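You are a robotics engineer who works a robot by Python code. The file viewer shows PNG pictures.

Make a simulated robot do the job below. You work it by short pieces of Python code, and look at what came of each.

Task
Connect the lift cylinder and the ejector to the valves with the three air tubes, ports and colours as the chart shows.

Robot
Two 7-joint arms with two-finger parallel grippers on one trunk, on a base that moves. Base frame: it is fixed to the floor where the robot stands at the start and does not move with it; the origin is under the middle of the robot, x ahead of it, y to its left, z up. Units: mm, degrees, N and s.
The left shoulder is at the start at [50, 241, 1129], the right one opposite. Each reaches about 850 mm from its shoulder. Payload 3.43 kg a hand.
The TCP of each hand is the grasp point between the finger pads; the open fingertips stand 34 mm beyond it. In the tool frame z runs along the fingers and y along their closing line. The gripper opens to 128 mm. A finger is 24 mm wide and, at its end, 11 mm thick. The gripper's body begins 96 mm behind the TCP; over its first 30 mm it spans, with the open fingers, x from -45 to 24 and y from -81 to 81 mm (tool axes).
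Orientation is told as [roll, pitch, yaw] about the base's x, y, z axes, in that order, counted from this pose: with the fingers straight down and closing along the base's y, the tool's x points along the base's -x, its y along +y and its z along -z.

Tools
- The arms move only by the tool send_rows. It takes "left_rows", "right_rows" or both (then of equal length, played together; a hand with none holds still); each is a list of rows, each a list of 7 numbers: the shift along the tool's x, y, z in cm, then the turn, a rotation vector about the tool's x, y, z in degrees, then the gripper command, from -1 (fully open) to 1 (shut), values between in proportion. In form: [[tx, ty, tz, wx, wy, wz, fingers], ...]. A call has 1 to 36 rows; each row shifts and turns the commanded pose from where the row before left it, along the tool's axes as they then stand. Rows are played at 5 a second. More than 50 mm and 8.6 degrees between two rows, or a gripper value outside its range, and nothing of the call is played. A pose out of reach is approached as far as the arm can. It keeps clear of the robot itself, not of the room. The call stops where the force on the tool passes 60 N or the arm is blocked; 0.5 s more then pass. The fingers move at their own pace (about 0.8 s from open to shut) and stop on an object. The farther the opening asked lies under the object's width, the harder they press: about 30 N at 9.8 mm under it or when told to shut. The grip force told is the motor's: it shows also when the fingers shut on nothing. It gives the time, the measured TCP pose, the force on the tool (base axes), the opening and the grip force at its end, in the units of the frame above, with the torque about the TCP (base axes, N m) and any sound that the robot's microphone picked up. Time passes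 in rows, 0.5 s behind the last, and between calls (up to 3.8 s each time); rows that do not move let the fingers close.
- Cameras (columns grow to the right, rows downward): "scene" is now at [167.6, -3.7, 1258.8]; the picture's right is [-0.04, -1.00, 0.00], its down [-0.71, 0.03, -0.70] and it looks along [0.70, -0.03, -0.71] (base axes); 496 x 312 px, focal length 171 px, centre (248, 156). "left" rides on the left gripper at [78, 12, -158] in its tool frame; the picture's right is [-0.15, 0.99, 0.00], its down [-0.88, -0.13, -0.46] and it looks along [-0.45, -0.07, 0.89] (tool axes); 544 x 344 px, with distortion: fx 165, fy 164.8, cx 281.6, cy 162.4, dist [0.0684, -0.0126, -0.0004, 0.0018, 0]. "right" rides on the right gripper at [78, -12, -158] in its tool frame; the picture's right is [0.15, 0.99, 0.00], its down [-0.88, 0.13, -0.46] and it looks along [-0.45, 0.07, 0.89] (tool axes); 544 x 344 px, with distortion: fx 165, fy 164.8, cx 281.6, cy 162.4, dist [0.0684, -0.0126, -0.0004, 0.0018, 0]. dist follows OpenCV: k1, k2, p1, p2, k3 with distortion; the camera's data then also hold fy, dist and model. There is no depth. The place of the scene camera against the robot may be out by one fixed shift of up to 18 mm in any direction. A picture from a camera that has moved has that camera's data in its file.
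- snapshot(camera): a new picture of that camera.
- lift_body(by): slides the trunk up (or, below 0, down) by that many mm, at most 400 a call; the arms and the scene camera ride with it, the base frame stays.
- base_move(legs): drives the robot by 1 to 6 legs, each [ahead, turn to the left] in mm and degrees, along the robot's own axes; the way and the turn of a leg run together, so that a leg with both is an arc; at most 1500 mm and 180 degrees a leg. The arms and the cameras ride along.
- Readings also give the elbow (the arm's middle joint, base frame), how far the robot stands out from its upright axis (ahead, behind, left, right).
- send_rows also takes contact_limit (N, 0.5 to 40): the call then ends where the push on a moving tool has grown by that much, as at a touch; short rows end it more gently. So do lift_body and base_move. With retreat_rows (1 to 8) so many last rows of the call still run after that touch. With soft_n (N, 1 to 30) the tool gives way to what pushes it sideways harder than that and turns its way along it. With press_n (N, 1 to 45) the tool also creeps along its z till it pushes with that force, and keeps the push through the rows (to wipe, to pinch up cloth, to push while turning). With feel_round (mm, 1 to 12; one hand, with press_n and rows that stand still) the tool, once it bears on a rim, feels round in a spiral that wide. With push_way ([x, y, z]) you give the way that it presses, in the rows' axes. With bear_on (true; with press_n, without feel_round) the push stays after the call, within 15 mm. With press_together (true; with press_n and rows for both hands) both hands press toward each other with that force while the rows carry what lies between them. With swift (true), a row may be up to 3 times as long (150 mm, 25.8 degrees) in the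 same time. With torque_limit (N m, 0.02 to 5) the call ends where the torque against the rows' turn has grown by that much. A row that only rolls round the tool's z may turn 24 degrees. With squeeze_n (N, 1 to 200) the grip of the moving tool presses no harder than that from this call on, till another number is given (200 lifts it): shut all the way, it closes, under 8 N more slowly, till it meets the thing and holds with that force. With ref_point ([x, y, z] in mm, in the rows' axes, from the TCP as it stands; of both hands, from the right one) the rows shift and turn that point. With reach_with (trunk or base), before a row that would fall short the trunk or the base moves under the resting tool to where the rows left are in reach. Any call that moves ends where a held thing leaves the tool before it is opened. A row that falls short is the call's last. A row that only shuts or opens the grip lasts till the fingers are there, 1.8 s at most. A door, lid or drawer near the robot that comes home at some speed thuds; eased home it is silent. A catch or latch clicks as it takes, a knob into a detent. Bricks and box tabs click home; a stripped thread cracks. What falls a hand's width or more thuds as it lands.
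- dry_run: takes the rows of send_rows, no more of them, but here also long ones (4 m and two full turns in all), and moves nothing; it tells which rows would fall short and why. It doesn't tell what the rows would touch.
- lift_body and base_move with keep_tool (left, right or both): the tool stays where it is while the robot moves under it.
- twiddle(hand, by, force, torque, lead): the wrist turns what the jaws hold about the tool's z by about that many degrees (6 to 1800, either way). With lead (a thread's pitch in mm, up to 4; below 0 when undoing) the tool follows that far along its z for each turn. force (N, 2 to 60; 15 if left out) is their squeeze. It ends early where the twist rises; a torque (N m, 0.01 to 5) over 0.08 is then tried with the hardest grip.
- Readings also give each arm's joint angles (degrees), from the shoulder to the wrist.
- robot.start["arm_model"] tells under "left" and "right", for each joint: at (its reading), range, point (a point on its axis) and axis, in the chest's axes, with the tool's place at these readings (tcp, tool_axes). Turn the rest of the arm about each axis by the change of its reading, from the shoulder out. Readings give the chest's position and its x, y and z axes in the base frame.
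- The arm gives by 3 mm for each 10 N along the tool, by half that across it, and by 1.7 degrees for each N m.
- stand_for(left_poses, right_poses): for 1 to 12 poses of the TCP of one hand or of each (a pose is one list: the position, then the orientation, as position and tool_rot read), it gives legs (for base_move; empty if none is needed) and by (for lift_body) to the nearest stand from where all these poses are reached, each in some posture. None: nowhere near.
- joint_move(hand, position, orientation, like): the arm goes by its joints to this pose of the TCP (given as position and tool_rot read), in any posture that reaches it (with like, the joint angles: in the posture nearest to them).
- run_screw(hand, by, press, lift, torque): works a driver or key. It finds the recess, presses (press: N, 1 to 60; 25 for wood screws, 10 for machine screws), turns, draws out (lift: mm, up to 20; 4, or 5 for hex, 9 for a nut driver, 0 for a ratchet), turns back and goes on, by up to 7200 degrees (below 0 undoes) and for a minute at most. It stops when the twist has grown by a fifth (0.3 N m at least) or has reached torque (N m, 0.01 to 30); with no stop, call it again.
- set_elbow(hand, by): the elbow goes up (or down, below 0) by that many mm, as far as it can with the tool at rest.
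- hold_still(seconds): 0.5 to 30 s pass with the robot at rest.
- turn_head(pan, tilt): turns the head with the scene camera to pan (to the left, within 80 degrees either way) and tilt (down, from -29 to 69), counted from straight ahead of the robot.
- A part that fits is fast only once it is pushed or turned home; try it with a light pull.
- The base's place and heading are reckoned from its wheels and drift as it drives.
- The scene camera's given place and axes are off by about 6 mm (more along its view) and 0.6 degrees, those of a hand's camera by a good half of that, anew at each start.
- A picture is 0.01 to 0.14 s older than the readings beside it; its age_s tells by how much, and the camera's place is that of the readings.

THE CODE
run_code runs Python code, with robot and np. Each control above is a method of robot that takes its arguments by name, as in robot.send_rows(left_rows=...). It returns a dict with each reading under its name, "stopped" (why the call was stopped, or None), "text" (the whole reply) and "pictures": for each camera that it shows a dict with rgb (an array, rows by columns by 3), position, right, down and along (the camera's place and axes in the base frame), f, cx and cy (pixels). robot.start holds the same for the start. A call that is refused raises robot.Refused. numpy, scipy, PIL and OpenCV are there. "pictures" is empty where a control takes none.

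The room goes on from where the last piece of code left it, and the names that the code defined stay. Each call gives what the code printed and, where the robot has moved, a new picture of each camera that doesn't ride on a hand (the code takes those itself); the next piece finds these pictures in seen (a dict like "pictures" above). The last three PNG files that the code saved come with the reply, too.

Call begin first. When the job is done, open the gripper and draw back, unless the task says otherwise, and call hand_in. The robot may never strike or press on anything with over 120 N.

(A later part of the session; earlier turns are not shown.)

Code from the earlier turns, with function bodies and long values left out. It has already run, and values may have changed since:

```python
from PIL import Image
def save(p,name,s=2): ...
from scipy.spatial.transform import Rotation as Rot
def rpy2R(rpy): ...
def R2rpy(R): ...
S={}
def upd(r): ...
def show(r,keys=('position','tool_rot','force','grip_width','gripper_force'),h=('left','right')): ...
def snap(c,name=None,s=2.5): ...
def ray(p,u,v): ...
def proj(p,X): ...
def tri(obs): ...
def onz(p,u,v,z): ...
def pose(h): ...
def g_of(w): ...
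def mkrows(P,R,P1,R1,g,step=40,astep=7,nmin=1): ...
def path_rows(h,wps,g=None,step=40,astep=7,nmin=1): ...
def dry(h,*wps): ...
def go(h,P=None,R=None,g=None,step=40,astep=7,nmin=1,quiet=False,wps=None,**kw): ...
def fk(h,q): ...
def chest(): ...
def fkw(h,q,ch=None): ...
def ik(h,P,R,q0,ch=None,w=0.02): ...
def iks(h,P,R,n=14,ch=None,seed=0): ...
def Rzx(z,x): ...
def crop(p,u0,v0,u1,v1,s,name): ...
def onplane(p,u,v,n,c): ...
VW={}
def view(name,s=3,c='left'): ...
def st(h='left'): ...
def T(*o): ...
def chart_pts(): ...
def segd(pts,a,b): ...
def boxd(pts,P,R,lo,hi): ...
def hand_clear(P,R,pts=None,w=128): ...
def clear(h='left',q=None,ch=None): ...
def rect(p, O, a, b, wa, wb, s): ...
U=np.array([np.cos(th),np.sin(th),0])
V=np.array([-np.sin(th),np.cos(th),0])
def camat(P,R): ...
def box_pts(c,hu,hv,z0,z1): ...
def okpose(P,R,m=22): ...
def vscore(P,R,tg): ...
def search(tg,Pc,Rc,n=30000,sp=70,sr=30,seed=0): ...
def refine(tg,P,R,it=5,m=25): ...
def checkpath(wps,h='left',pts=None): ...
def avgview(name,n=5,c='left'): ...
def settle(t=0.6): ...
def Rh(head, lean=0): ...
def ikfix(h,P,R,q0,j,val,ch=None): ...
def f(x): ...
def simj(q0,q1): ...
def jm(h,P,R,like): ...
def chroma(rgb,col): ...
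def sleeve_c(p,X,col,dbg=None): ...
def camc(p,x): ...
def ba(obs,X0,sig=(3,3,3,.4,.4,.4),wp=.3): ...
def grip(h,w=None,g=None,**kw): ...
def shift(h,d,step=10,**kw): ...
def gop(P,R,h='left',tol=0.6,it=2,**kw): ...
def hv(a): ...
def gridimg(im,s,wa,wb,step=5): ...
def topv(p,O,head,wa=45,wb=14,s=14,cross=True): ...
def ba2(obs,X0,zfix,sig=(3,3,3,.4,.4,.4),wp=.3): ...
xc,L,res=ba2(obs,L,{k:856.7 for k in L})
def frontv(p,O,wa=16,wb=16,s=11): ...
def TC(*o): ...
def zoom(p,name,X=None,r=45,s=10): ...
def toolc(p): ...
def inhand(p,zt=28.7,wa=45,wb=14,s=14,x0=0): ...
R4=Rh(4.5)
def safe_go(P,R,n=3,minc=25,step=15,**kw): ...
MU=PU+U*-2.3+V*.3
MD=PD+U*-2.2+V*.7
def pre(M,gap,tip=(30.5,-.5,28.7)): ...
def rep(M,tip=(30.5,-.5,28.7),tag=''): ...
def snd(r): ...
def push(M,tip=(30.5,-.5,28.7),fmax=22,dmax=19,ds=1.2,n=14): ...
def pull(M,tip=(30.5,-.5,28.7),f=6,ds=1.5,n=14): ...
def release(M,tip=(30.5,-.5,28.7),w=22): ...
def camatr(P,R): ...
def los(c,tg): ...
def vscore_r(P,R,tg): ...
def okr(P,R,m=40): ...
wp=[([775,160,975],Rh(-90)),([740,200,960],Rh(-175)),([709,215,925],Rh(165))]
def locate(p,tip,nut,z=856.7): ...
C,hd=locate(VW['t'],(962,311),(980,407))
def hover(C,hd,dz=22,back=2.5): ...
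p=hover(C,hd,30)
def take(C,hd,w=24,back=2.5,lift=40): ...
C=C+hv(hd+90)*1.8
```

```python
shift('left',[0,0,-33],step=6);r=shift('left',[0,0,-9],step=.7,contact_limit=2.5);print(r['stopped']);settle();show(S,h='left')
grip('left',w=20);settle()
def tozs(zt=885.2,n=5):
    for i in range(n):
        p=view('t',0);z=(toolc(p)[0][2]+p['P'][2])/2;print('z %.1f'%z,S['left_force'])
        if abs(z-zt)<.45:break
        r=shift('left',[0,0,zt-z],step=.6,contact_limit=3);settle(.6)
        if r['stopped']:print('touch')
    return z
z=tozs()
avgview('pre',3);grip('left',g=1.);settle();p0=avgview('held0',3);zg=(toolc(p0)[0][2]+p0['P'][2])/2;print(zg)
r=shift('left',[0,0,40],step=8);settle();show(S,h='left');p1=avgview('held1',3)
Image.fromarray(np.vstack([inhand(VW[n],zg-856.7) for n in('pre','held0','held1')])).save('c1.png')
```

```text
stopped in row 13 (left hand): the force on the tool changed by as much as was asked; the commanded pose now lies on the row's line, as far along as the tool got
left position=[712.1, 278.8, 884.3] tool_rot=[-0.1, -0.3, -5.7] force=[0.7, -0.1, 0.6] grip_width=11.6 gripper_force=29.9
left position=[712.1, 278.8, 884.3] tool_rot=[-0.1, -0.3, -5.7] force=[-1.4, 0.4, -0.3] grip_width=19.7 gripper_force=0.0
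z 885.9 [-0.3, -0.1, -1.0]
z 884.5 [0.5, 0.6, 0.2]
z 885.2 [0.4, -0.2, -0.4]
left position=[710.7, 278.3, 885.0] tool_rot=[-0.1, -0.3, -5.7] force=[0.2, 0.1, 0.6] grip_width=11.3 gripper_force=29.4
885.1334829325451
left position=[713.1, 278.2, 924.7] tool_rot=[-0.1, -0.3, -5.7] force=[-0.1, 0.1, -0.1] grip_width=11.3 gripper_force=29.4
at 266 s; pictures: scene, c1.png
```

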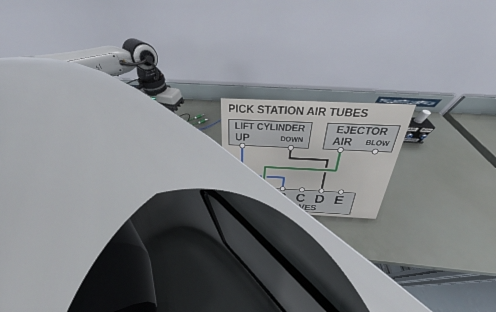

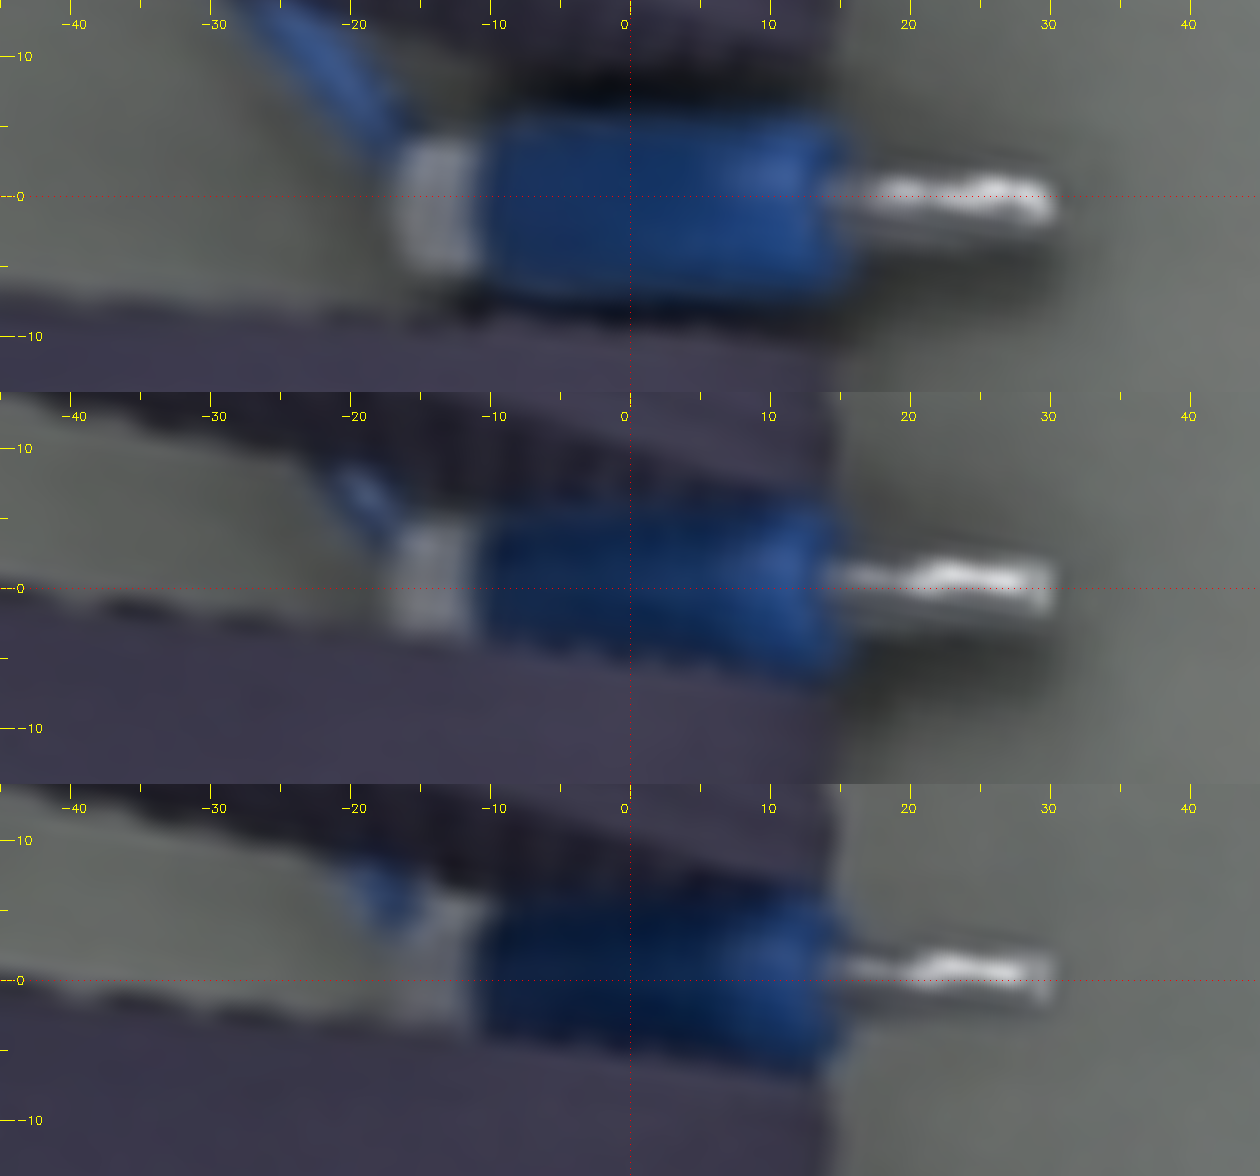

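```python
TIP=(30.3,-.4,28.4)
wp=[([740,220,975],Rh(180)),([775,150,975],Rh(270)),([760,110,975],Rh(4.5))]
checkpath(wp)
r=go('left',wps=wp,step=20,astep=6);st();settle();view('t')
MA=np.array([815.0,-279.3,900.6])
def chest_at(x,y,hd): return np.array([x,y,1224.]),Rot.from_euler('z',hd,degrees=True).as_matrix()
for hd_ in(-60,-70,-80):
    ch=chest_at(140,-45,hd_)
    for nm,M in(('A',MA),('B',MA-V*36),('D',MA-V*108)):
        q,e=ikfix('left',pre(M,-19),R4,np.array([100,55,-120,70,-80,70,70.]),0,105,ch);print(hd_,nm,q,round(e),fkw('left',q,ch)[2][3],clear('left',q,ch))
```

```text
{'fing': 97, 'body': 62, 'cam': 68, 'wrist': 96, 'fore': 111, 'upper': 209, 'dev_fing': 52, 'dev_body': 149, 'dev_cam': 190, 'dev_wrist': 197, 'elbowz': 1195, 'ikok': 0} [ 109.3   81.3 -114.1   98.1  -87.9   84.6   55.7]
left position=[759.6, 110.1, 974.1] tool_rot=[-0.2, -0.2, -175.5] force=[-0.5, 0.3, 0.0] grip_width=11.4 gripper_force=29.6
q [99.5, 81.6, -104.3, 98.3, -89.3, 85.3, 56.2] elbow [556.5, 327.2, 1235.8] chest z 1231.5
-60 A [ 105.    51.4 -129.6   65.8  -68.9   69.3   71.6] 0 [ 676.2  -26.  1264.7] {'fing': 98, 'body': 82, 'cam': 164, 'wrist': 85, 'fore': 74, 'upper': 68}
-60 B [ 105.    41.6 -137.9   55.7  -57.3   67.2   67. ] 0 [ 661.6  -74.4 1271.8] {'fing': 98, 'body': 82, 'cam': 166, 'wrist': 89, 'fore': 69, 'upper': 76}
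-60 D [  99.8   27.1 -146.    36.7  -41.5   67.4   60.6] 15 [ 627.3 -144.5 1255.6] {'fing': 100, 'body': 78, 'cam': 160, 'wrist': 80, 'fore': 47, 'upper': 67}
-70 A [ 105.    72.9 -121.2   76.9  -81.7   74.7   76.3] 0 [ 693.8  -10.4 1241.8] {'fing': 98, 'body': 82, 'cam': 164, 'wrist': 85, 'fore': 72, 'upper': 48}
-70 B [ 105.    64.9 -125.    69.2  -75.9   72.5   74.6] 0 [ 690.3  -51.6 1250.7] {'fing': 98, 'body': 82, 'cam': 166, 'wrist': 89, 'fore': 72, 'upper': 55}
-70 D [ 105.    44.3 -144.6   47.8  -49.9   67.6   64.3] 0 [ 656.8 -150.9 1267.6] {'fing': 103, 'body': 88, 'cam': 171, 'wrist': 92, 'fore': 63, 'upper': 74}
-80 A [ 105.    92.6 -114.9   84.4  -89.7   80.1   76.5] 0 [ 693.1   -4.8 1216.9] {'fing': 98, 'body': 82, 'cam': 164, 'wrist': 85, 'fore': 55, 'upper': 28}
-80 B [ 105.    85.3 -117.4   78.1  -86.2   78.1   76.5] 0 [ 696.6  -42.3 1226.1] {'fing': 98, 'body': 82, 'cam': 166, 'wrist': 89, 'fore': 62, 'upper': 36}
-80 D [ 105.    69.1 -126.    61.5  -74.3   73.6   72.9] 0 [ 687.3 -125.6 1245. ] {'fing': 103, 'body': 88, 'cam': 171, 'wrist': 92, 'fore': 65, 'upper': 52}
at 276 s; pictures: scene, t.png
```

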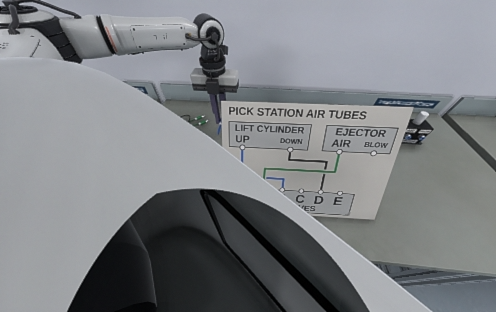

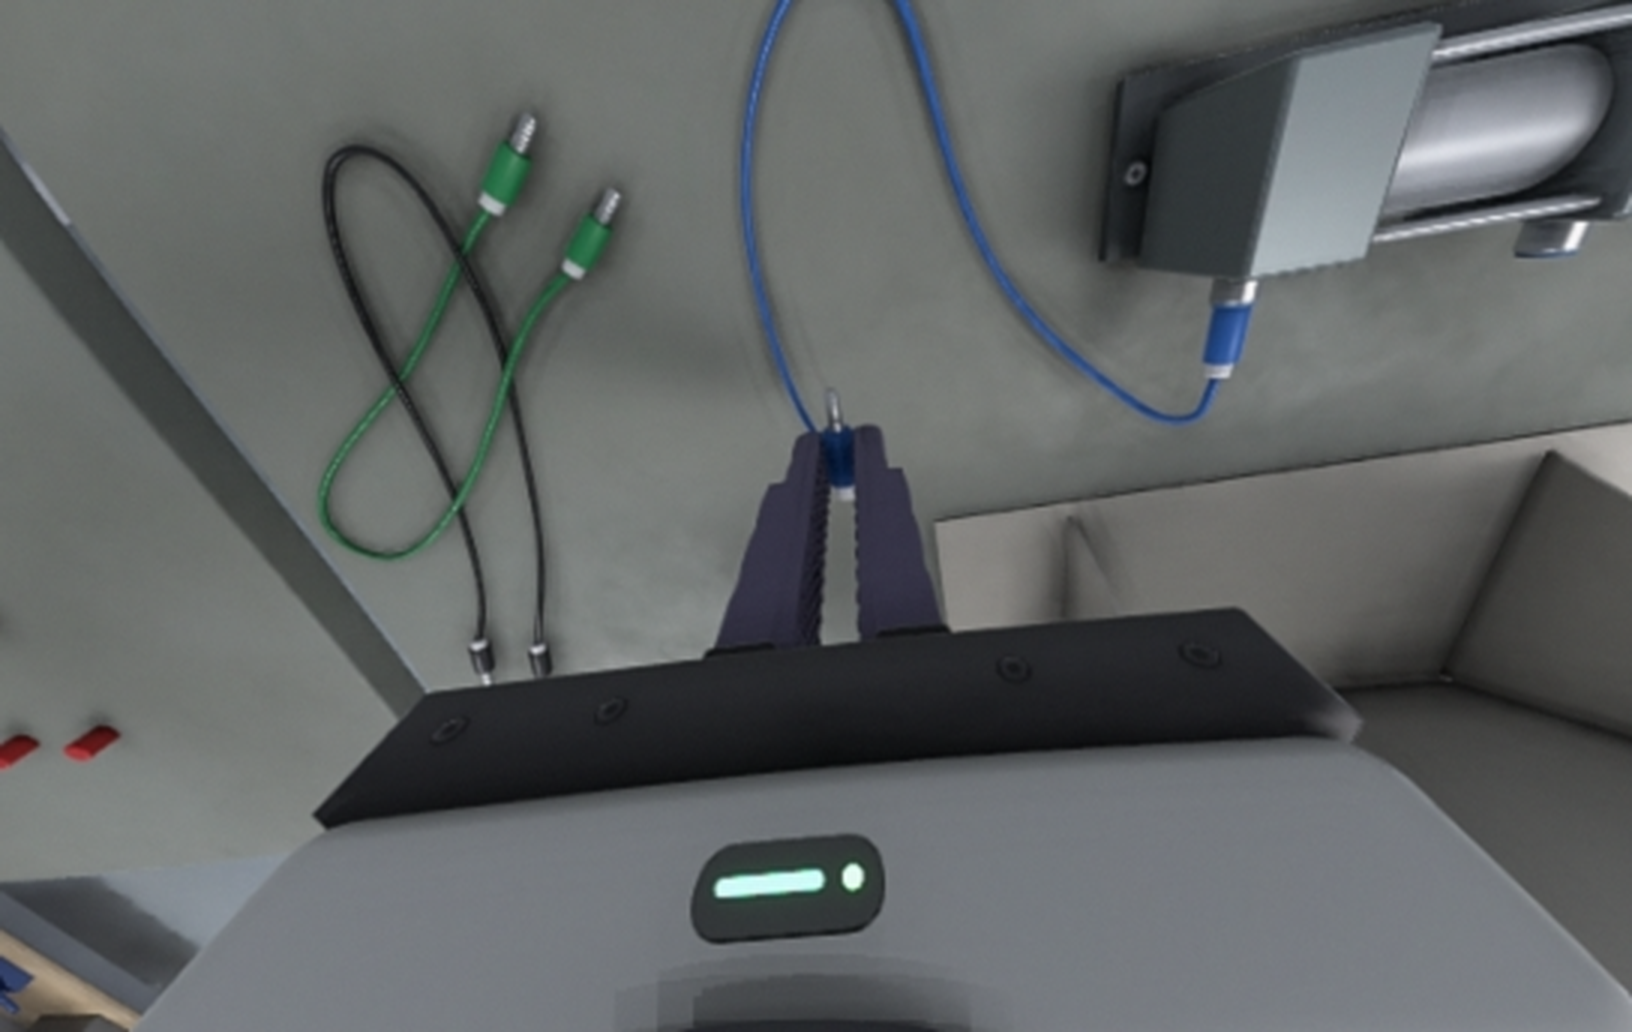

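```python
avgview('b0',3)
r=upd(robot.base_move(legs=[[-15,0],[0,-27]],keep_tool='left'));print(r['stopped'],S['robot x, y, heading']);show(r);st()
settle(1);p=avgview('b1',3);save(p,'t.png',3)
Image.fromarray(np.vstack([topv(VW[n],M,4.5,wa=45,s=12) for n in('b0','b1') for M in(MU,MD)])).save('c1.png')
```

```text
None [137.6, -41.8, -61.9]
left position=[758.5, 111.6, 974.4] tool_rot=[-0.4, -0.2, -175.6] force=[0.3, -0.2, -0.6] grip_width=11.3 gripper_force=30.7
right position=[-27.4, -426.9, 1101.3] tool_rot=[-0.3, 0.6, -151.8] force=[-1.0, 0.7, 0.4] grip_width=127.5 gripper_force=0.1
q [99.0, 127.0, -96.4, 107.7, -95.1, 92.8, 47.2] elbow [528.4, 298.3, 1200.3] chest z 1229.0
at 282 s; pictures: scene, t.png, c1.png
```

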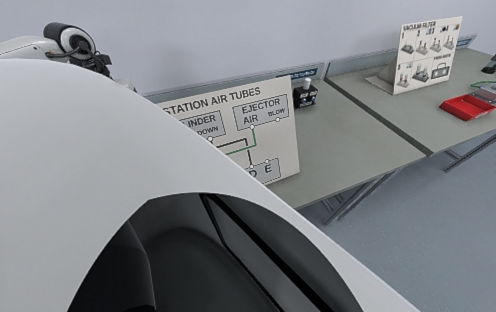

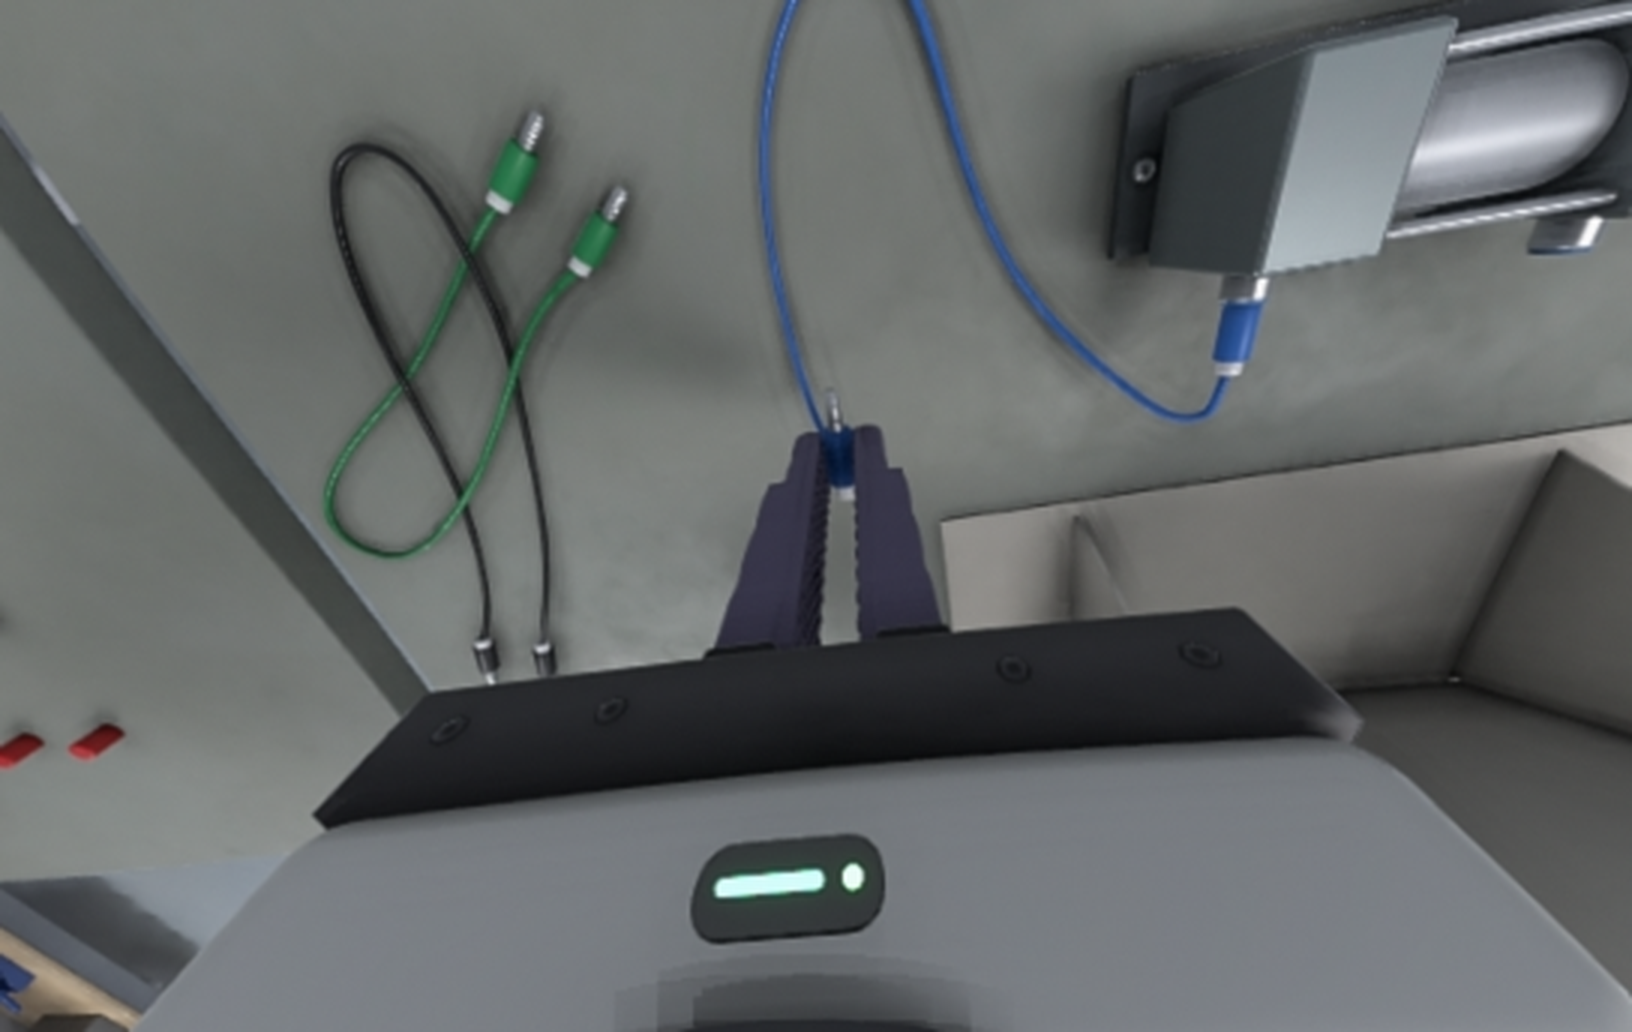

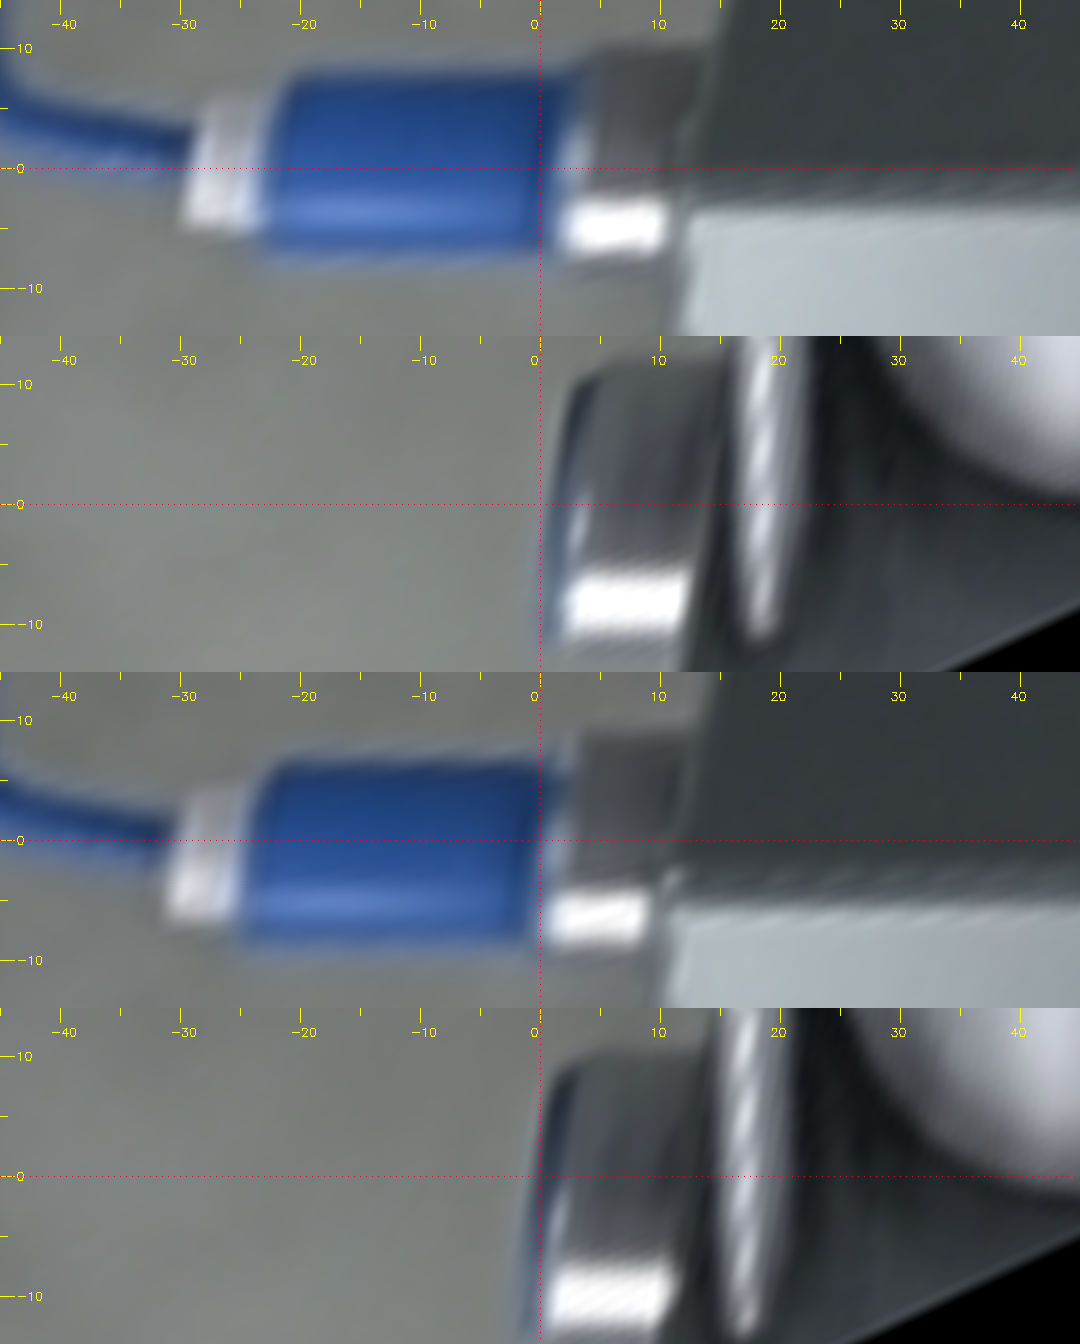

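```python
MB=MA-V*36
checkpath([([745,40,985],R4),([750,-120,985],R4),([765,-250,985],R4),(pre(MB,15,TIP)+[0,0,30],R4)])
ok=safe_go([745,30,985],R4,2) and safe_go([750,-110,985],R4,3);st()
view('t');
```

```text
{'fing': 67, 'body': 53, 'cam': 135, 'wrist': 56, 'fore': 60, 'upper': 43, 'dev_fing': 27, 'dev_body': 80, 'dev_cam': 124, 'dev_wrist': 102, 'elbowz': 1201, 'ikok': 0} [  92.4   53.7 -100.8   67.8  -85.3   82.3   80. ]
[750.3, 70.7, 981.6] [-0.4, -0.2, -0.4] {'fing': 88, 'body': 72, 'cam': 155, 'wrist': 76, 'fore': 83, 'upper': 154} elb [541.8, 290.1, 1204.1]
[746.3, 29.6, 983.7] [-0.8, -0.2, -1.1] {'fing': 79, 'body': 64, 'cam': 146, 'wrist': 69, 'fore': 70, 'upper': 140} elb [568.7, 273.5, 1204.9]
[746.1, -16.1, 984.3] [-0.7, -0.4, 0.1] {'fing': 76, 'body': 62, 'cam': 143, 'wrist': 65, 'fore': 64, 'upper': 120} elb [600.1, 244.4, 1211.9]
[752.0, -64.7, 983.3] [0.2, -0.3, -0.2] {'fing': 76, 'body': 60, 'cam': 140, 'wrist': 62, 'fore': 60, 'upper': 97} elb [627.3, 208.5, 1219.0]
[749.2, -110.3, 985.6] [0.5, -0.4, 0.1] {'fing': 71, 'body': 55, 'cam': 133, 'wrist': 55, 'fore': 62, 'upper': 76} elb [651.2, 173.6, 1223.4]
q [98.0, 93.4, -98.8, 106.4, -91.0, 89.4, 79.2] elbow [651.2, 173.6, 1223.4] chest z 1228.8
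at 288 s; pictures: scene, t.png
```

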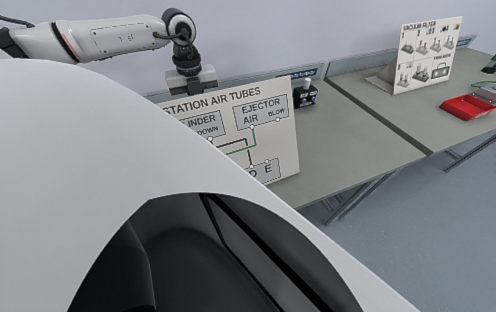

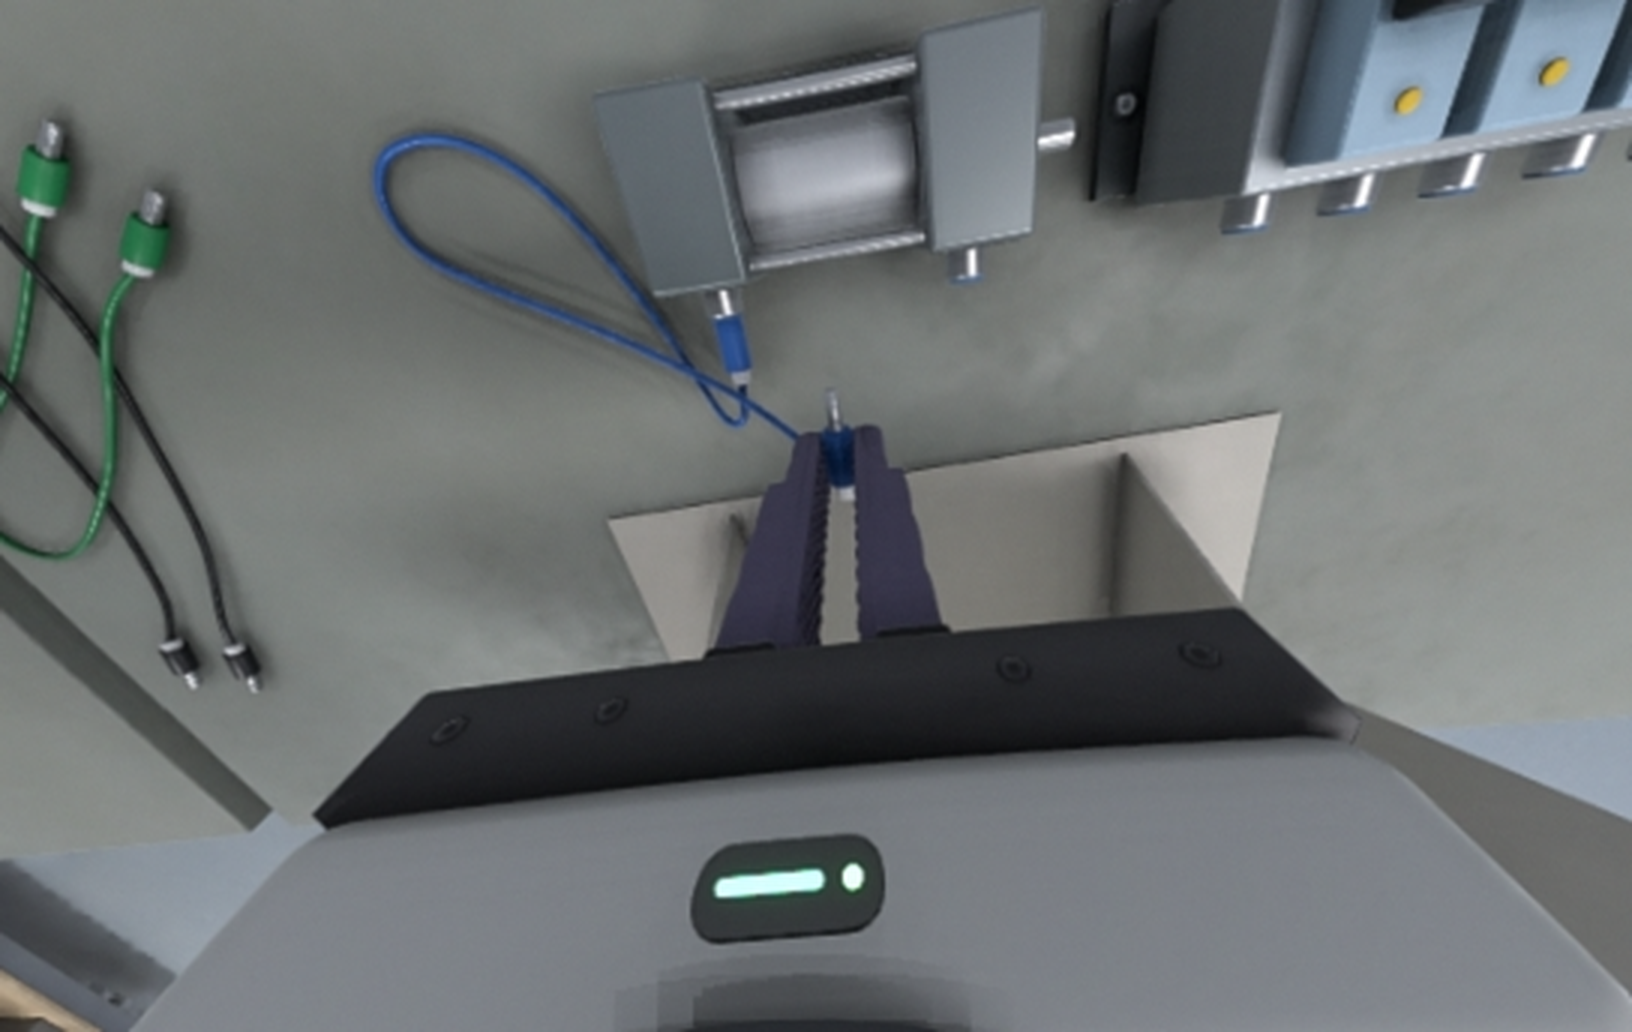

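```python
ok=safe_go([756,-190,985],R4,2);st()
upd(robot.set_elbow(hand='left',by=25));st()
ok=ok and safe_go([763,-270,975],R4,2);st()
ok=ok and safe_go(pre(MB,15,TIP)+[0,0,12],R4,2);st();print(clear())
settle();p=avgview('t',3);save(p,'t.png',3)
Image.fromarray(topv(p,MB,4.5,wa=30,wb=50,s=11)).save('c1.png')
```

```text
[752.2, -149.9, 986.3] [-0.3, 0.8, -0.4] {'fing': 77, 'body': 56, 'cam': 133, 'wrist': 55, 'fore': 66, 'upper': 61} elb [668.3, 139.4, 1227.0]
[753.7, -189.0, 985.1] [-0.7, -0.1, 0.1] {'fing': 64, 'body': 49, 'cam': 132, 'wrist': 54, 'fore': 69, 'upper': 49} elb [678.0, 104.5, 1230.4]
q [95.6, 79.0, -97.7, 96.2, -89.4, 87.8, 83.5] elbow [678.0, 104.5, 1230.4] chest z 1228.7
q [116.3, 77.3, -122.5, 96.1, -85.2, 82.9, 83.3] elbow [676.7, 101.2, 1258.0] chest z 1228.5
[760.0, -230.3, 979.2] [0.2, -0.4, 0.3] {'fing': 66, 'body': 51, 'cam': 133, 'wrist': 56, 'fore': 84, 'upper': 68} elb [685.8, 54.4, 1266.9]
[762.6, -269.2, 976.5] [-0.6, -0.3, -0.8] {'fing': 65, 'body': 50, 'cam': 131, 'wrist': 53, 'fore': 80, 'upper': 72} elb [681.7, 12.2, 1270.7]
q [108.2, 61.4, -119.8, 81.0, -79.0, 78.2, 82.4] elbow [681.7, 12.2, 1270.7] chest z 1228.6
[768.3, -294.0, 958.8] [-0.1, -0.1, -0.8] {'fing': 67, 'body': 51, 'cam': 132, 'wrist': 54, 'fore': 70, 'upper': 68} elb [681.8, -14.5, 1266.0]
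[771.8, -318.8, 940.1] [1.2, -0.2, -1.0] {'fing': 66, 'body': 50, 'cam': 134, 'wrist': 55, 'fore': 59, 'upper': 61} elb [675.5, -45.0, 1258.4]
q [99.9, 51.4, -118.2, 68.0, -76.4, 73.4, 79.4] elbow [675.5, -45.0, 1258.4] chest z 1228.6
{'fing': 66, 'body': 50, 'cam': 134, 'wrist': 55, 'fore': 59, 'upper': 61}
at 296 s; pictures: scene, t.png, c1.png
```

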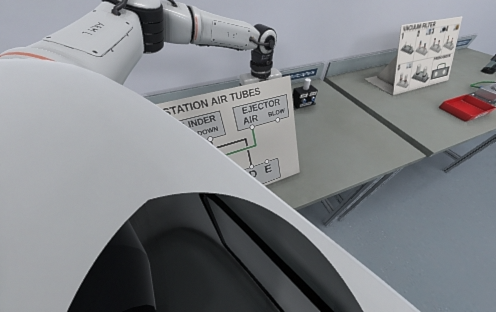

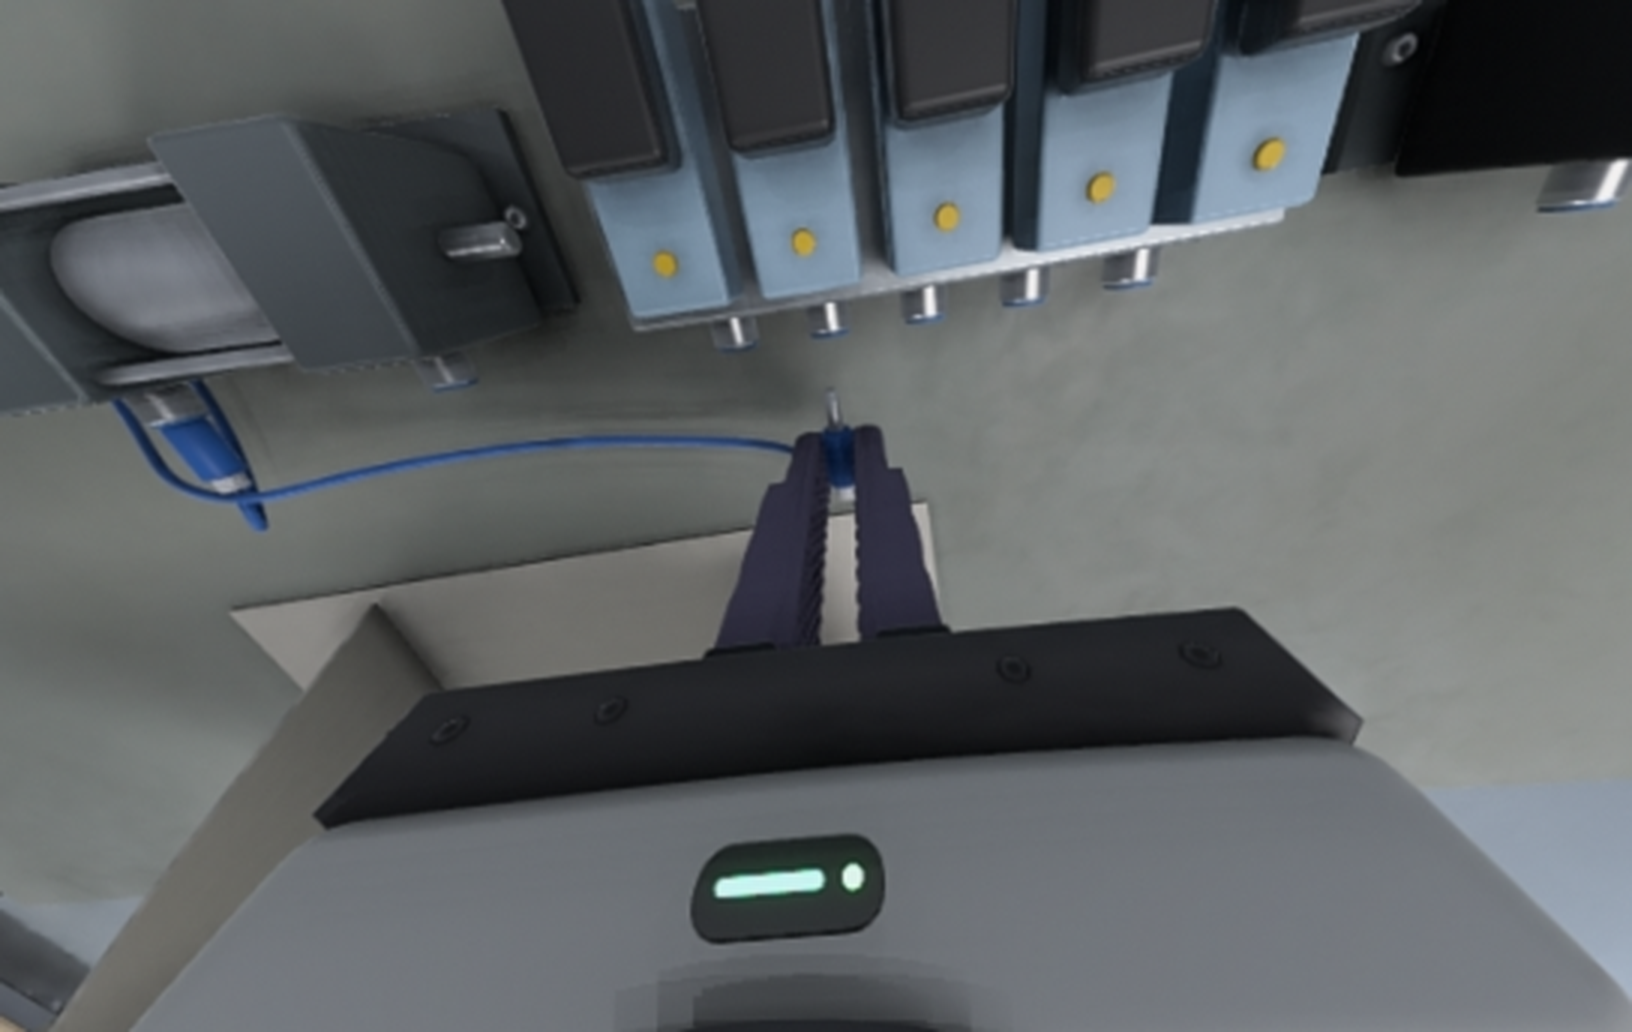

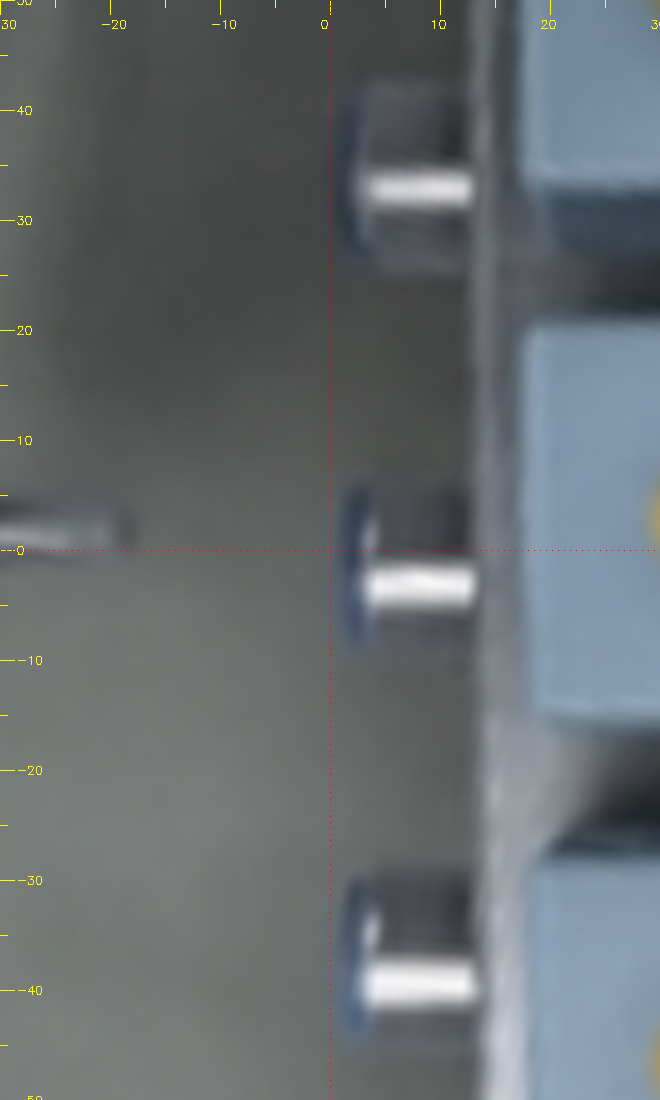

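```python
MB=MB+U*1.3-V*1.5
def align(M,tip,gap=4):
    gop(pre(M,gap,tip),R4,step=5,contact_limit=5);print(clear());rep(M,tip)
    p=avgview('t',3);Image.fromarray(np.vstack([topv(p,M,4.5,wa=30,s=20),inhand(p,tip[2],wa=30,s=20,x0=30)])).save('c1.png')
align(MB,TIP)
```

```text
left position=[785.4, -319.7, 928.7] tool_rot=[0.0, -0.2, -175.5] force=[-0.2, -1.0, -0.5] grip_width=11.3 gripper_force=30.0
{'fing': 77, 'body': 62, 'cam': 147, 'wrist': 70, 'fore': 58, 'upper': 54}
 depth -4.0 v -0.4 z 0.1 F(u,v,z) 0.3 0.2 -0.1 T [0.01, 0.03, -0.01] w 11.3
at 302 s; pictures: scene, c1.png
```

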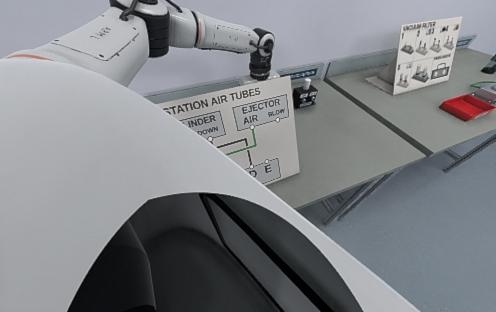

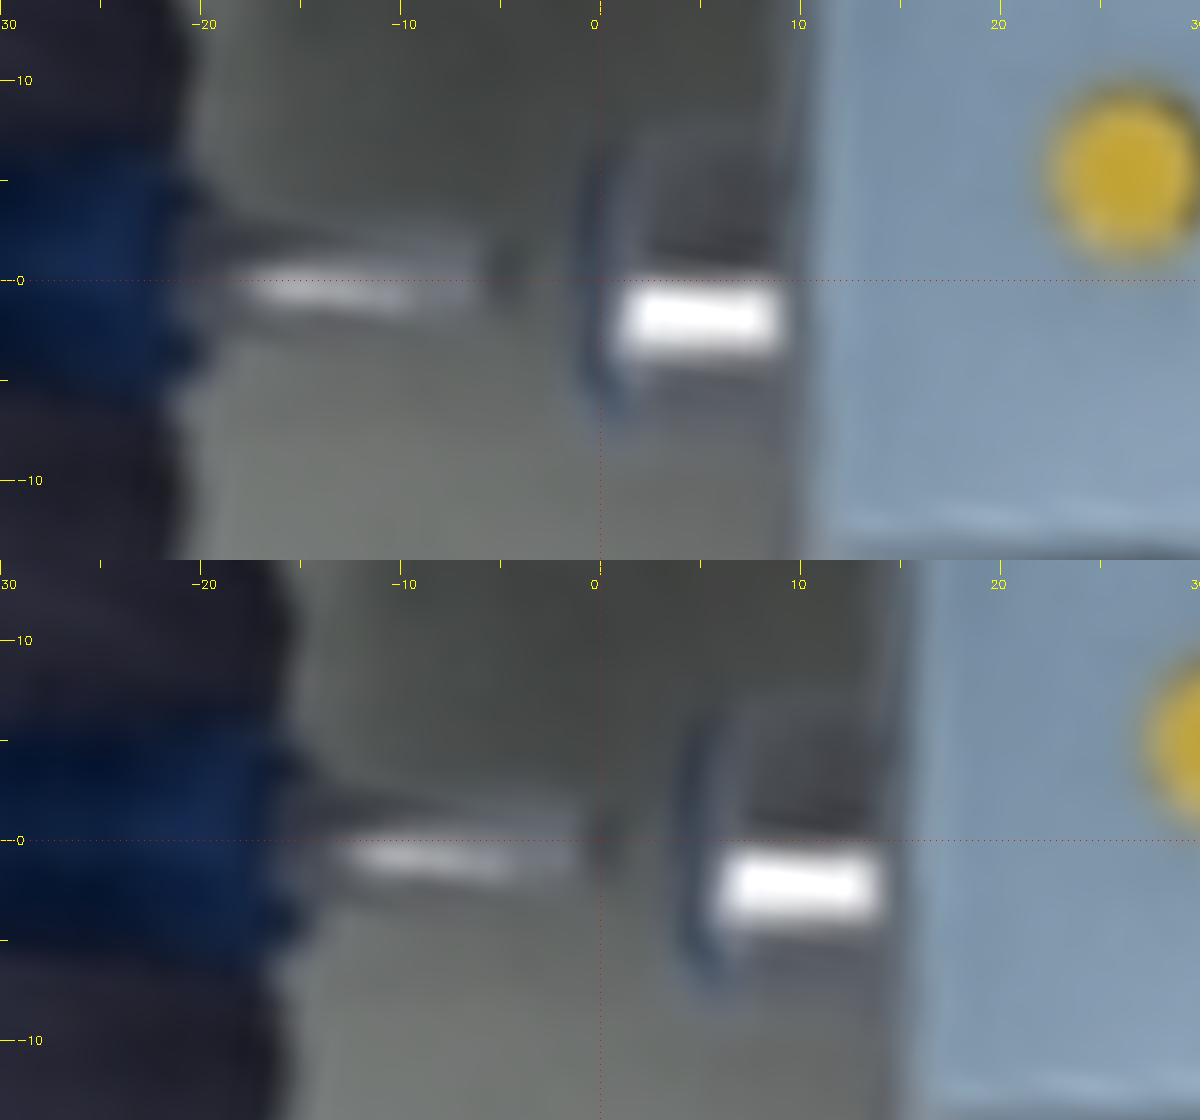

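```python
def insert(M,tip):
    shift('left',-V*.3,step=.3)
    r=shift('left',U*12,step=.7,contact_limit=6);print(r['stopped']);snd(r);d,F=rep(M,tip)
    if d>5.5 and not r['stopped']:
        push(M,tip,fmax=16,dmax=21.5,ds=1.5,n=16)
    p=avgview('t',3);Image.fromarray(np.vstack([topv(p,M,4.5,wa=30,s=20),inhand(p,tip[2],wa=30,s=20,x0=10)])).save('c1.png')
insert(MB,TIP)
```

```text
None
 depth 5.9 v -1.0 z -0.9 F(u,v,z) -4.1 -1.0 -0.4 T [-0.03, 0.13, -0.04] w 11.3
 depth 7.2 v -1.2 z -1.1 F(u,v,z) -4.7 -1.5 -0.1 T [-0.02, 0.12, 0.01] w 11.3
 depth 10.3 v -1.9 z 0.6 F(u,v,z) -3.9 -0.7 2.0 T [-0.01, 0.07, 0.02] w 11.3
 depth 10.8 v -0.4 z -0.6 F(u,v,z) -4.2 0.2 2.7 T [0.0, 0.03, -0.02] w 11.3
 depth 11.1 v -0.9 z -0.9 F(u,v,z) -6.9 0.6 1.1 T [0.0, 0.11, 0.03] w 11.3
 depth 12.3 v -1.7 z -1.8 F(u,v,z) -8.6 -0.7 -0.4 T [0.0, 0.22, -0.01] w 11.3
 depth 12.3 v -1.3 z -1.0 F(u,v,z) -9.3 -0.6 -0.5 T [0.01, 0.23, 0.01] w 11.3
 depth 12.3 v -0.6 z -0.1 F(u,v,z) -9.6 -1.8 -1.2 T [-0.05, 0.27, -0.03] w 11.3
 depth 13.5 v -1.6 z 0.3 F(u,v,z) -12.5 0.5 2.7 T [0.04, 0.29, 0.05] w 11.3
>> heard: snap
 depth 16.2 v -1.1 z -0.8 F(u,v,z) -9.6 0.6 0.4 T [0.02, 0.29, 0.03] w 11.3
 depth 18.1 v -1.5 z -0.3 F(u,v,z) -9.7 0.4 0.9 T [0.0, 0.26, 0.05] w 11.3
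 depth 18.0 v -1.1 z -0.3 F(u,v,z) -12.5 0.7 1.1 T [0.02, 0.36, 0.02] w 11.3
 depth 18.1 v -1.0 z -0.2 F(u,v,z) -15.2 1.2 2.1 T [-0.05, 0.33, 0.02] w 11.3
 depth 18.6 v -0.5 z -0.4 F(u,v,z) -18.0 1.0 -0.1 T [0.01, 0.42, 0.03] w 11.3
at 324 s; pictures: scene, c1.png
```

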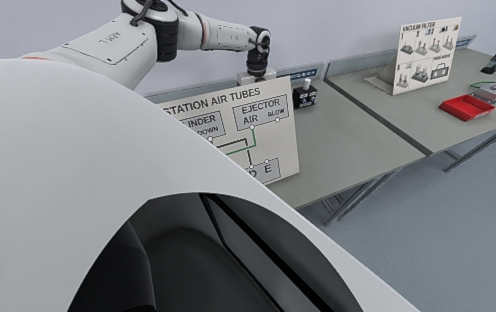

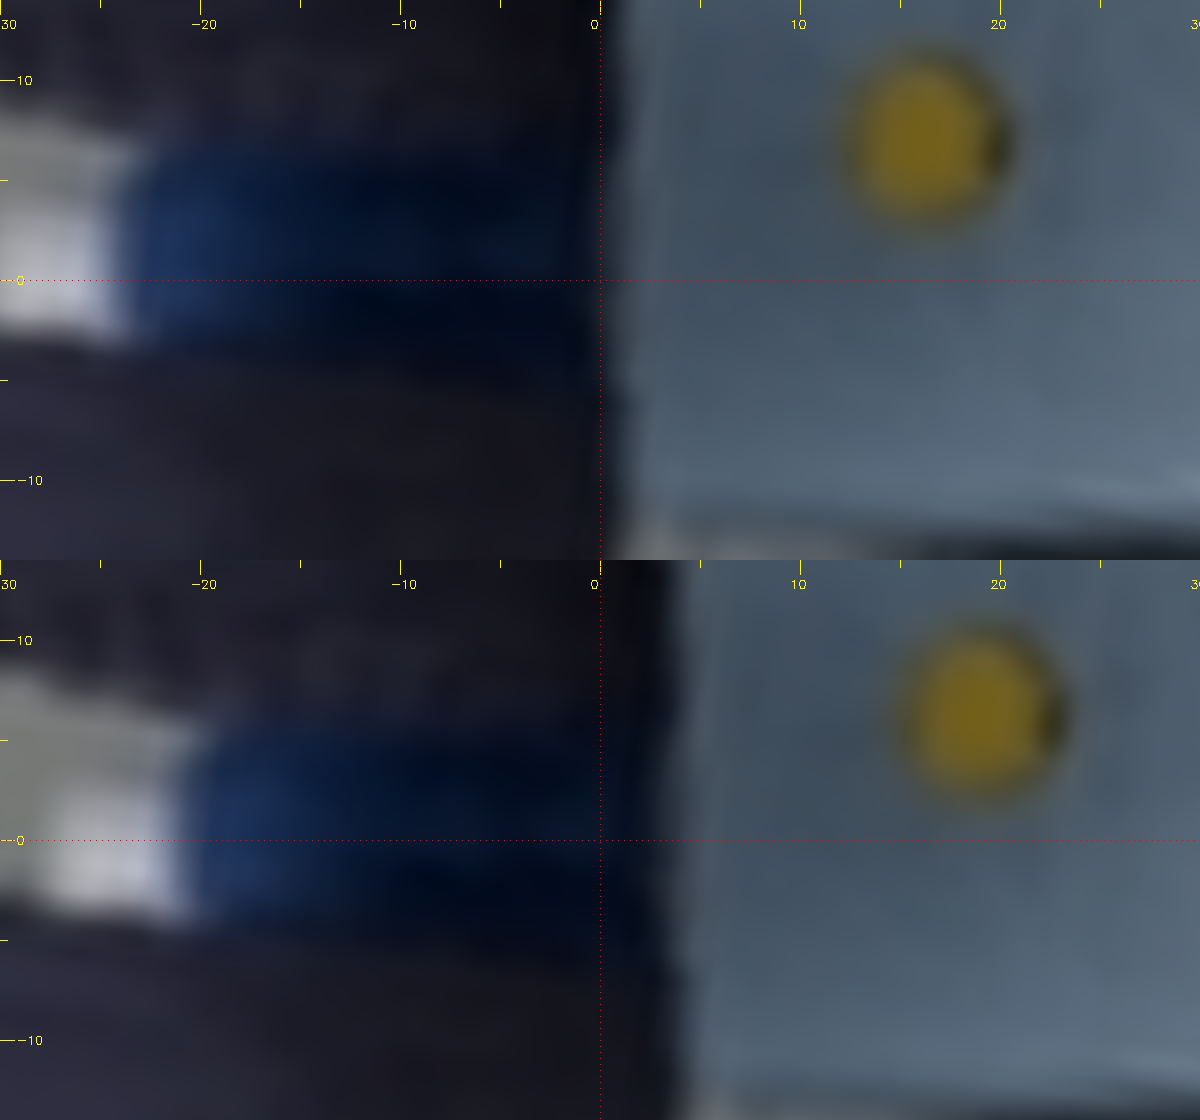

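```python
d,F=pull(MB,TIP,f=5.5,ds=2)
if F@U>5 and d>15:
    release(MB,TIP)
    safe_go([780,-300,990],R4,1);grip('left',w=50);settle()
    p=avgview('t1',3);save(p,'t.png',3);Image.fromarray(topv(p,MB,4.5,wa=45,s=14)).save('c1.png')
```

```text
pull depth 18.2 v -1.4 z -0.1 F(u,v,z) -14.6 2.4 2.3 T [0.05, 0.34, 0.06] w 11.3
pull depth 18.4 v -1.5 z -0.5 F(u,v,z) -11.0 1.3 2.8 T [0.04, 0.24, 0.04] w 11.3
pull depth 18.1 v -1.2 z -0.7 F(u,v,z) -8.3 -0.6 2.0 T [0.04, 0.17, 0.01] w 11.3
pull depth 18.7 v -1.4 z -0.8 F(u,v,z) -5.1 -0.6 1.2 T [-0.04, 0.12, -0.01] w 11.3
pull depth 17.4 v -1.1 z -0.9 F(u,v,z) -1.8 -1.7 2.4 T [-0.08, 0.04, -0.04] w 11.3
pull depth 18.7 v -1.0 z -1.0 F(u,v,z) 3.8 -3.2 0.1 T [-0.07, -0.11, -0.07] w 11.3
pull depth 16.6 v -1.2 z -0.3 F(u,v,z) 6.0 -3.7 1.1 T [-0.04, -0.2, -0.09] w 11.3
 depth 16.6 v -1.2 z -0.3 F(u,v,z) 6.9 -3.4 0.7 T [-0.08, -0.17, -0.08] w 11.3
eased depth 17.3 v -1.3 z -0.4 F(u,v,z) 1.9 -1.5 0.4 T [-0.03, -0.08, -0.01] w 11.3
left position=[806.6, -318.5, 928.8] tool_rot=[-0.1, -0.1, -175.5] force=[-0.1, -0.4, 0.2] grip_width=21.6 gripper_force=0.1
None
None
left position=[802.8, -317.4, 972.5] tool_rot=[0.0, -0.1, -175.5] force=[0.4, 0.5, 0.1] grip_width=21.6 gripper_force=0.1
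[781.0, -298.7, 989.8] [0.5, -0.6, -0.2] {'fing': 83, 'body': 68, 'cam': 148, 'wrist': 71, 'fore': 94, 'upper': 74} elb [680.8, -17.5, 1268.8]
left position=[781.3, -298.9, 989.7] tool_rot=[0.0, 0.0, -175.5] force=[-0.4, -0.3, 0.6] grip_width=49.4 gripper_force=0.0
at 343 s; pictures: scene, t.png, c1.png
```

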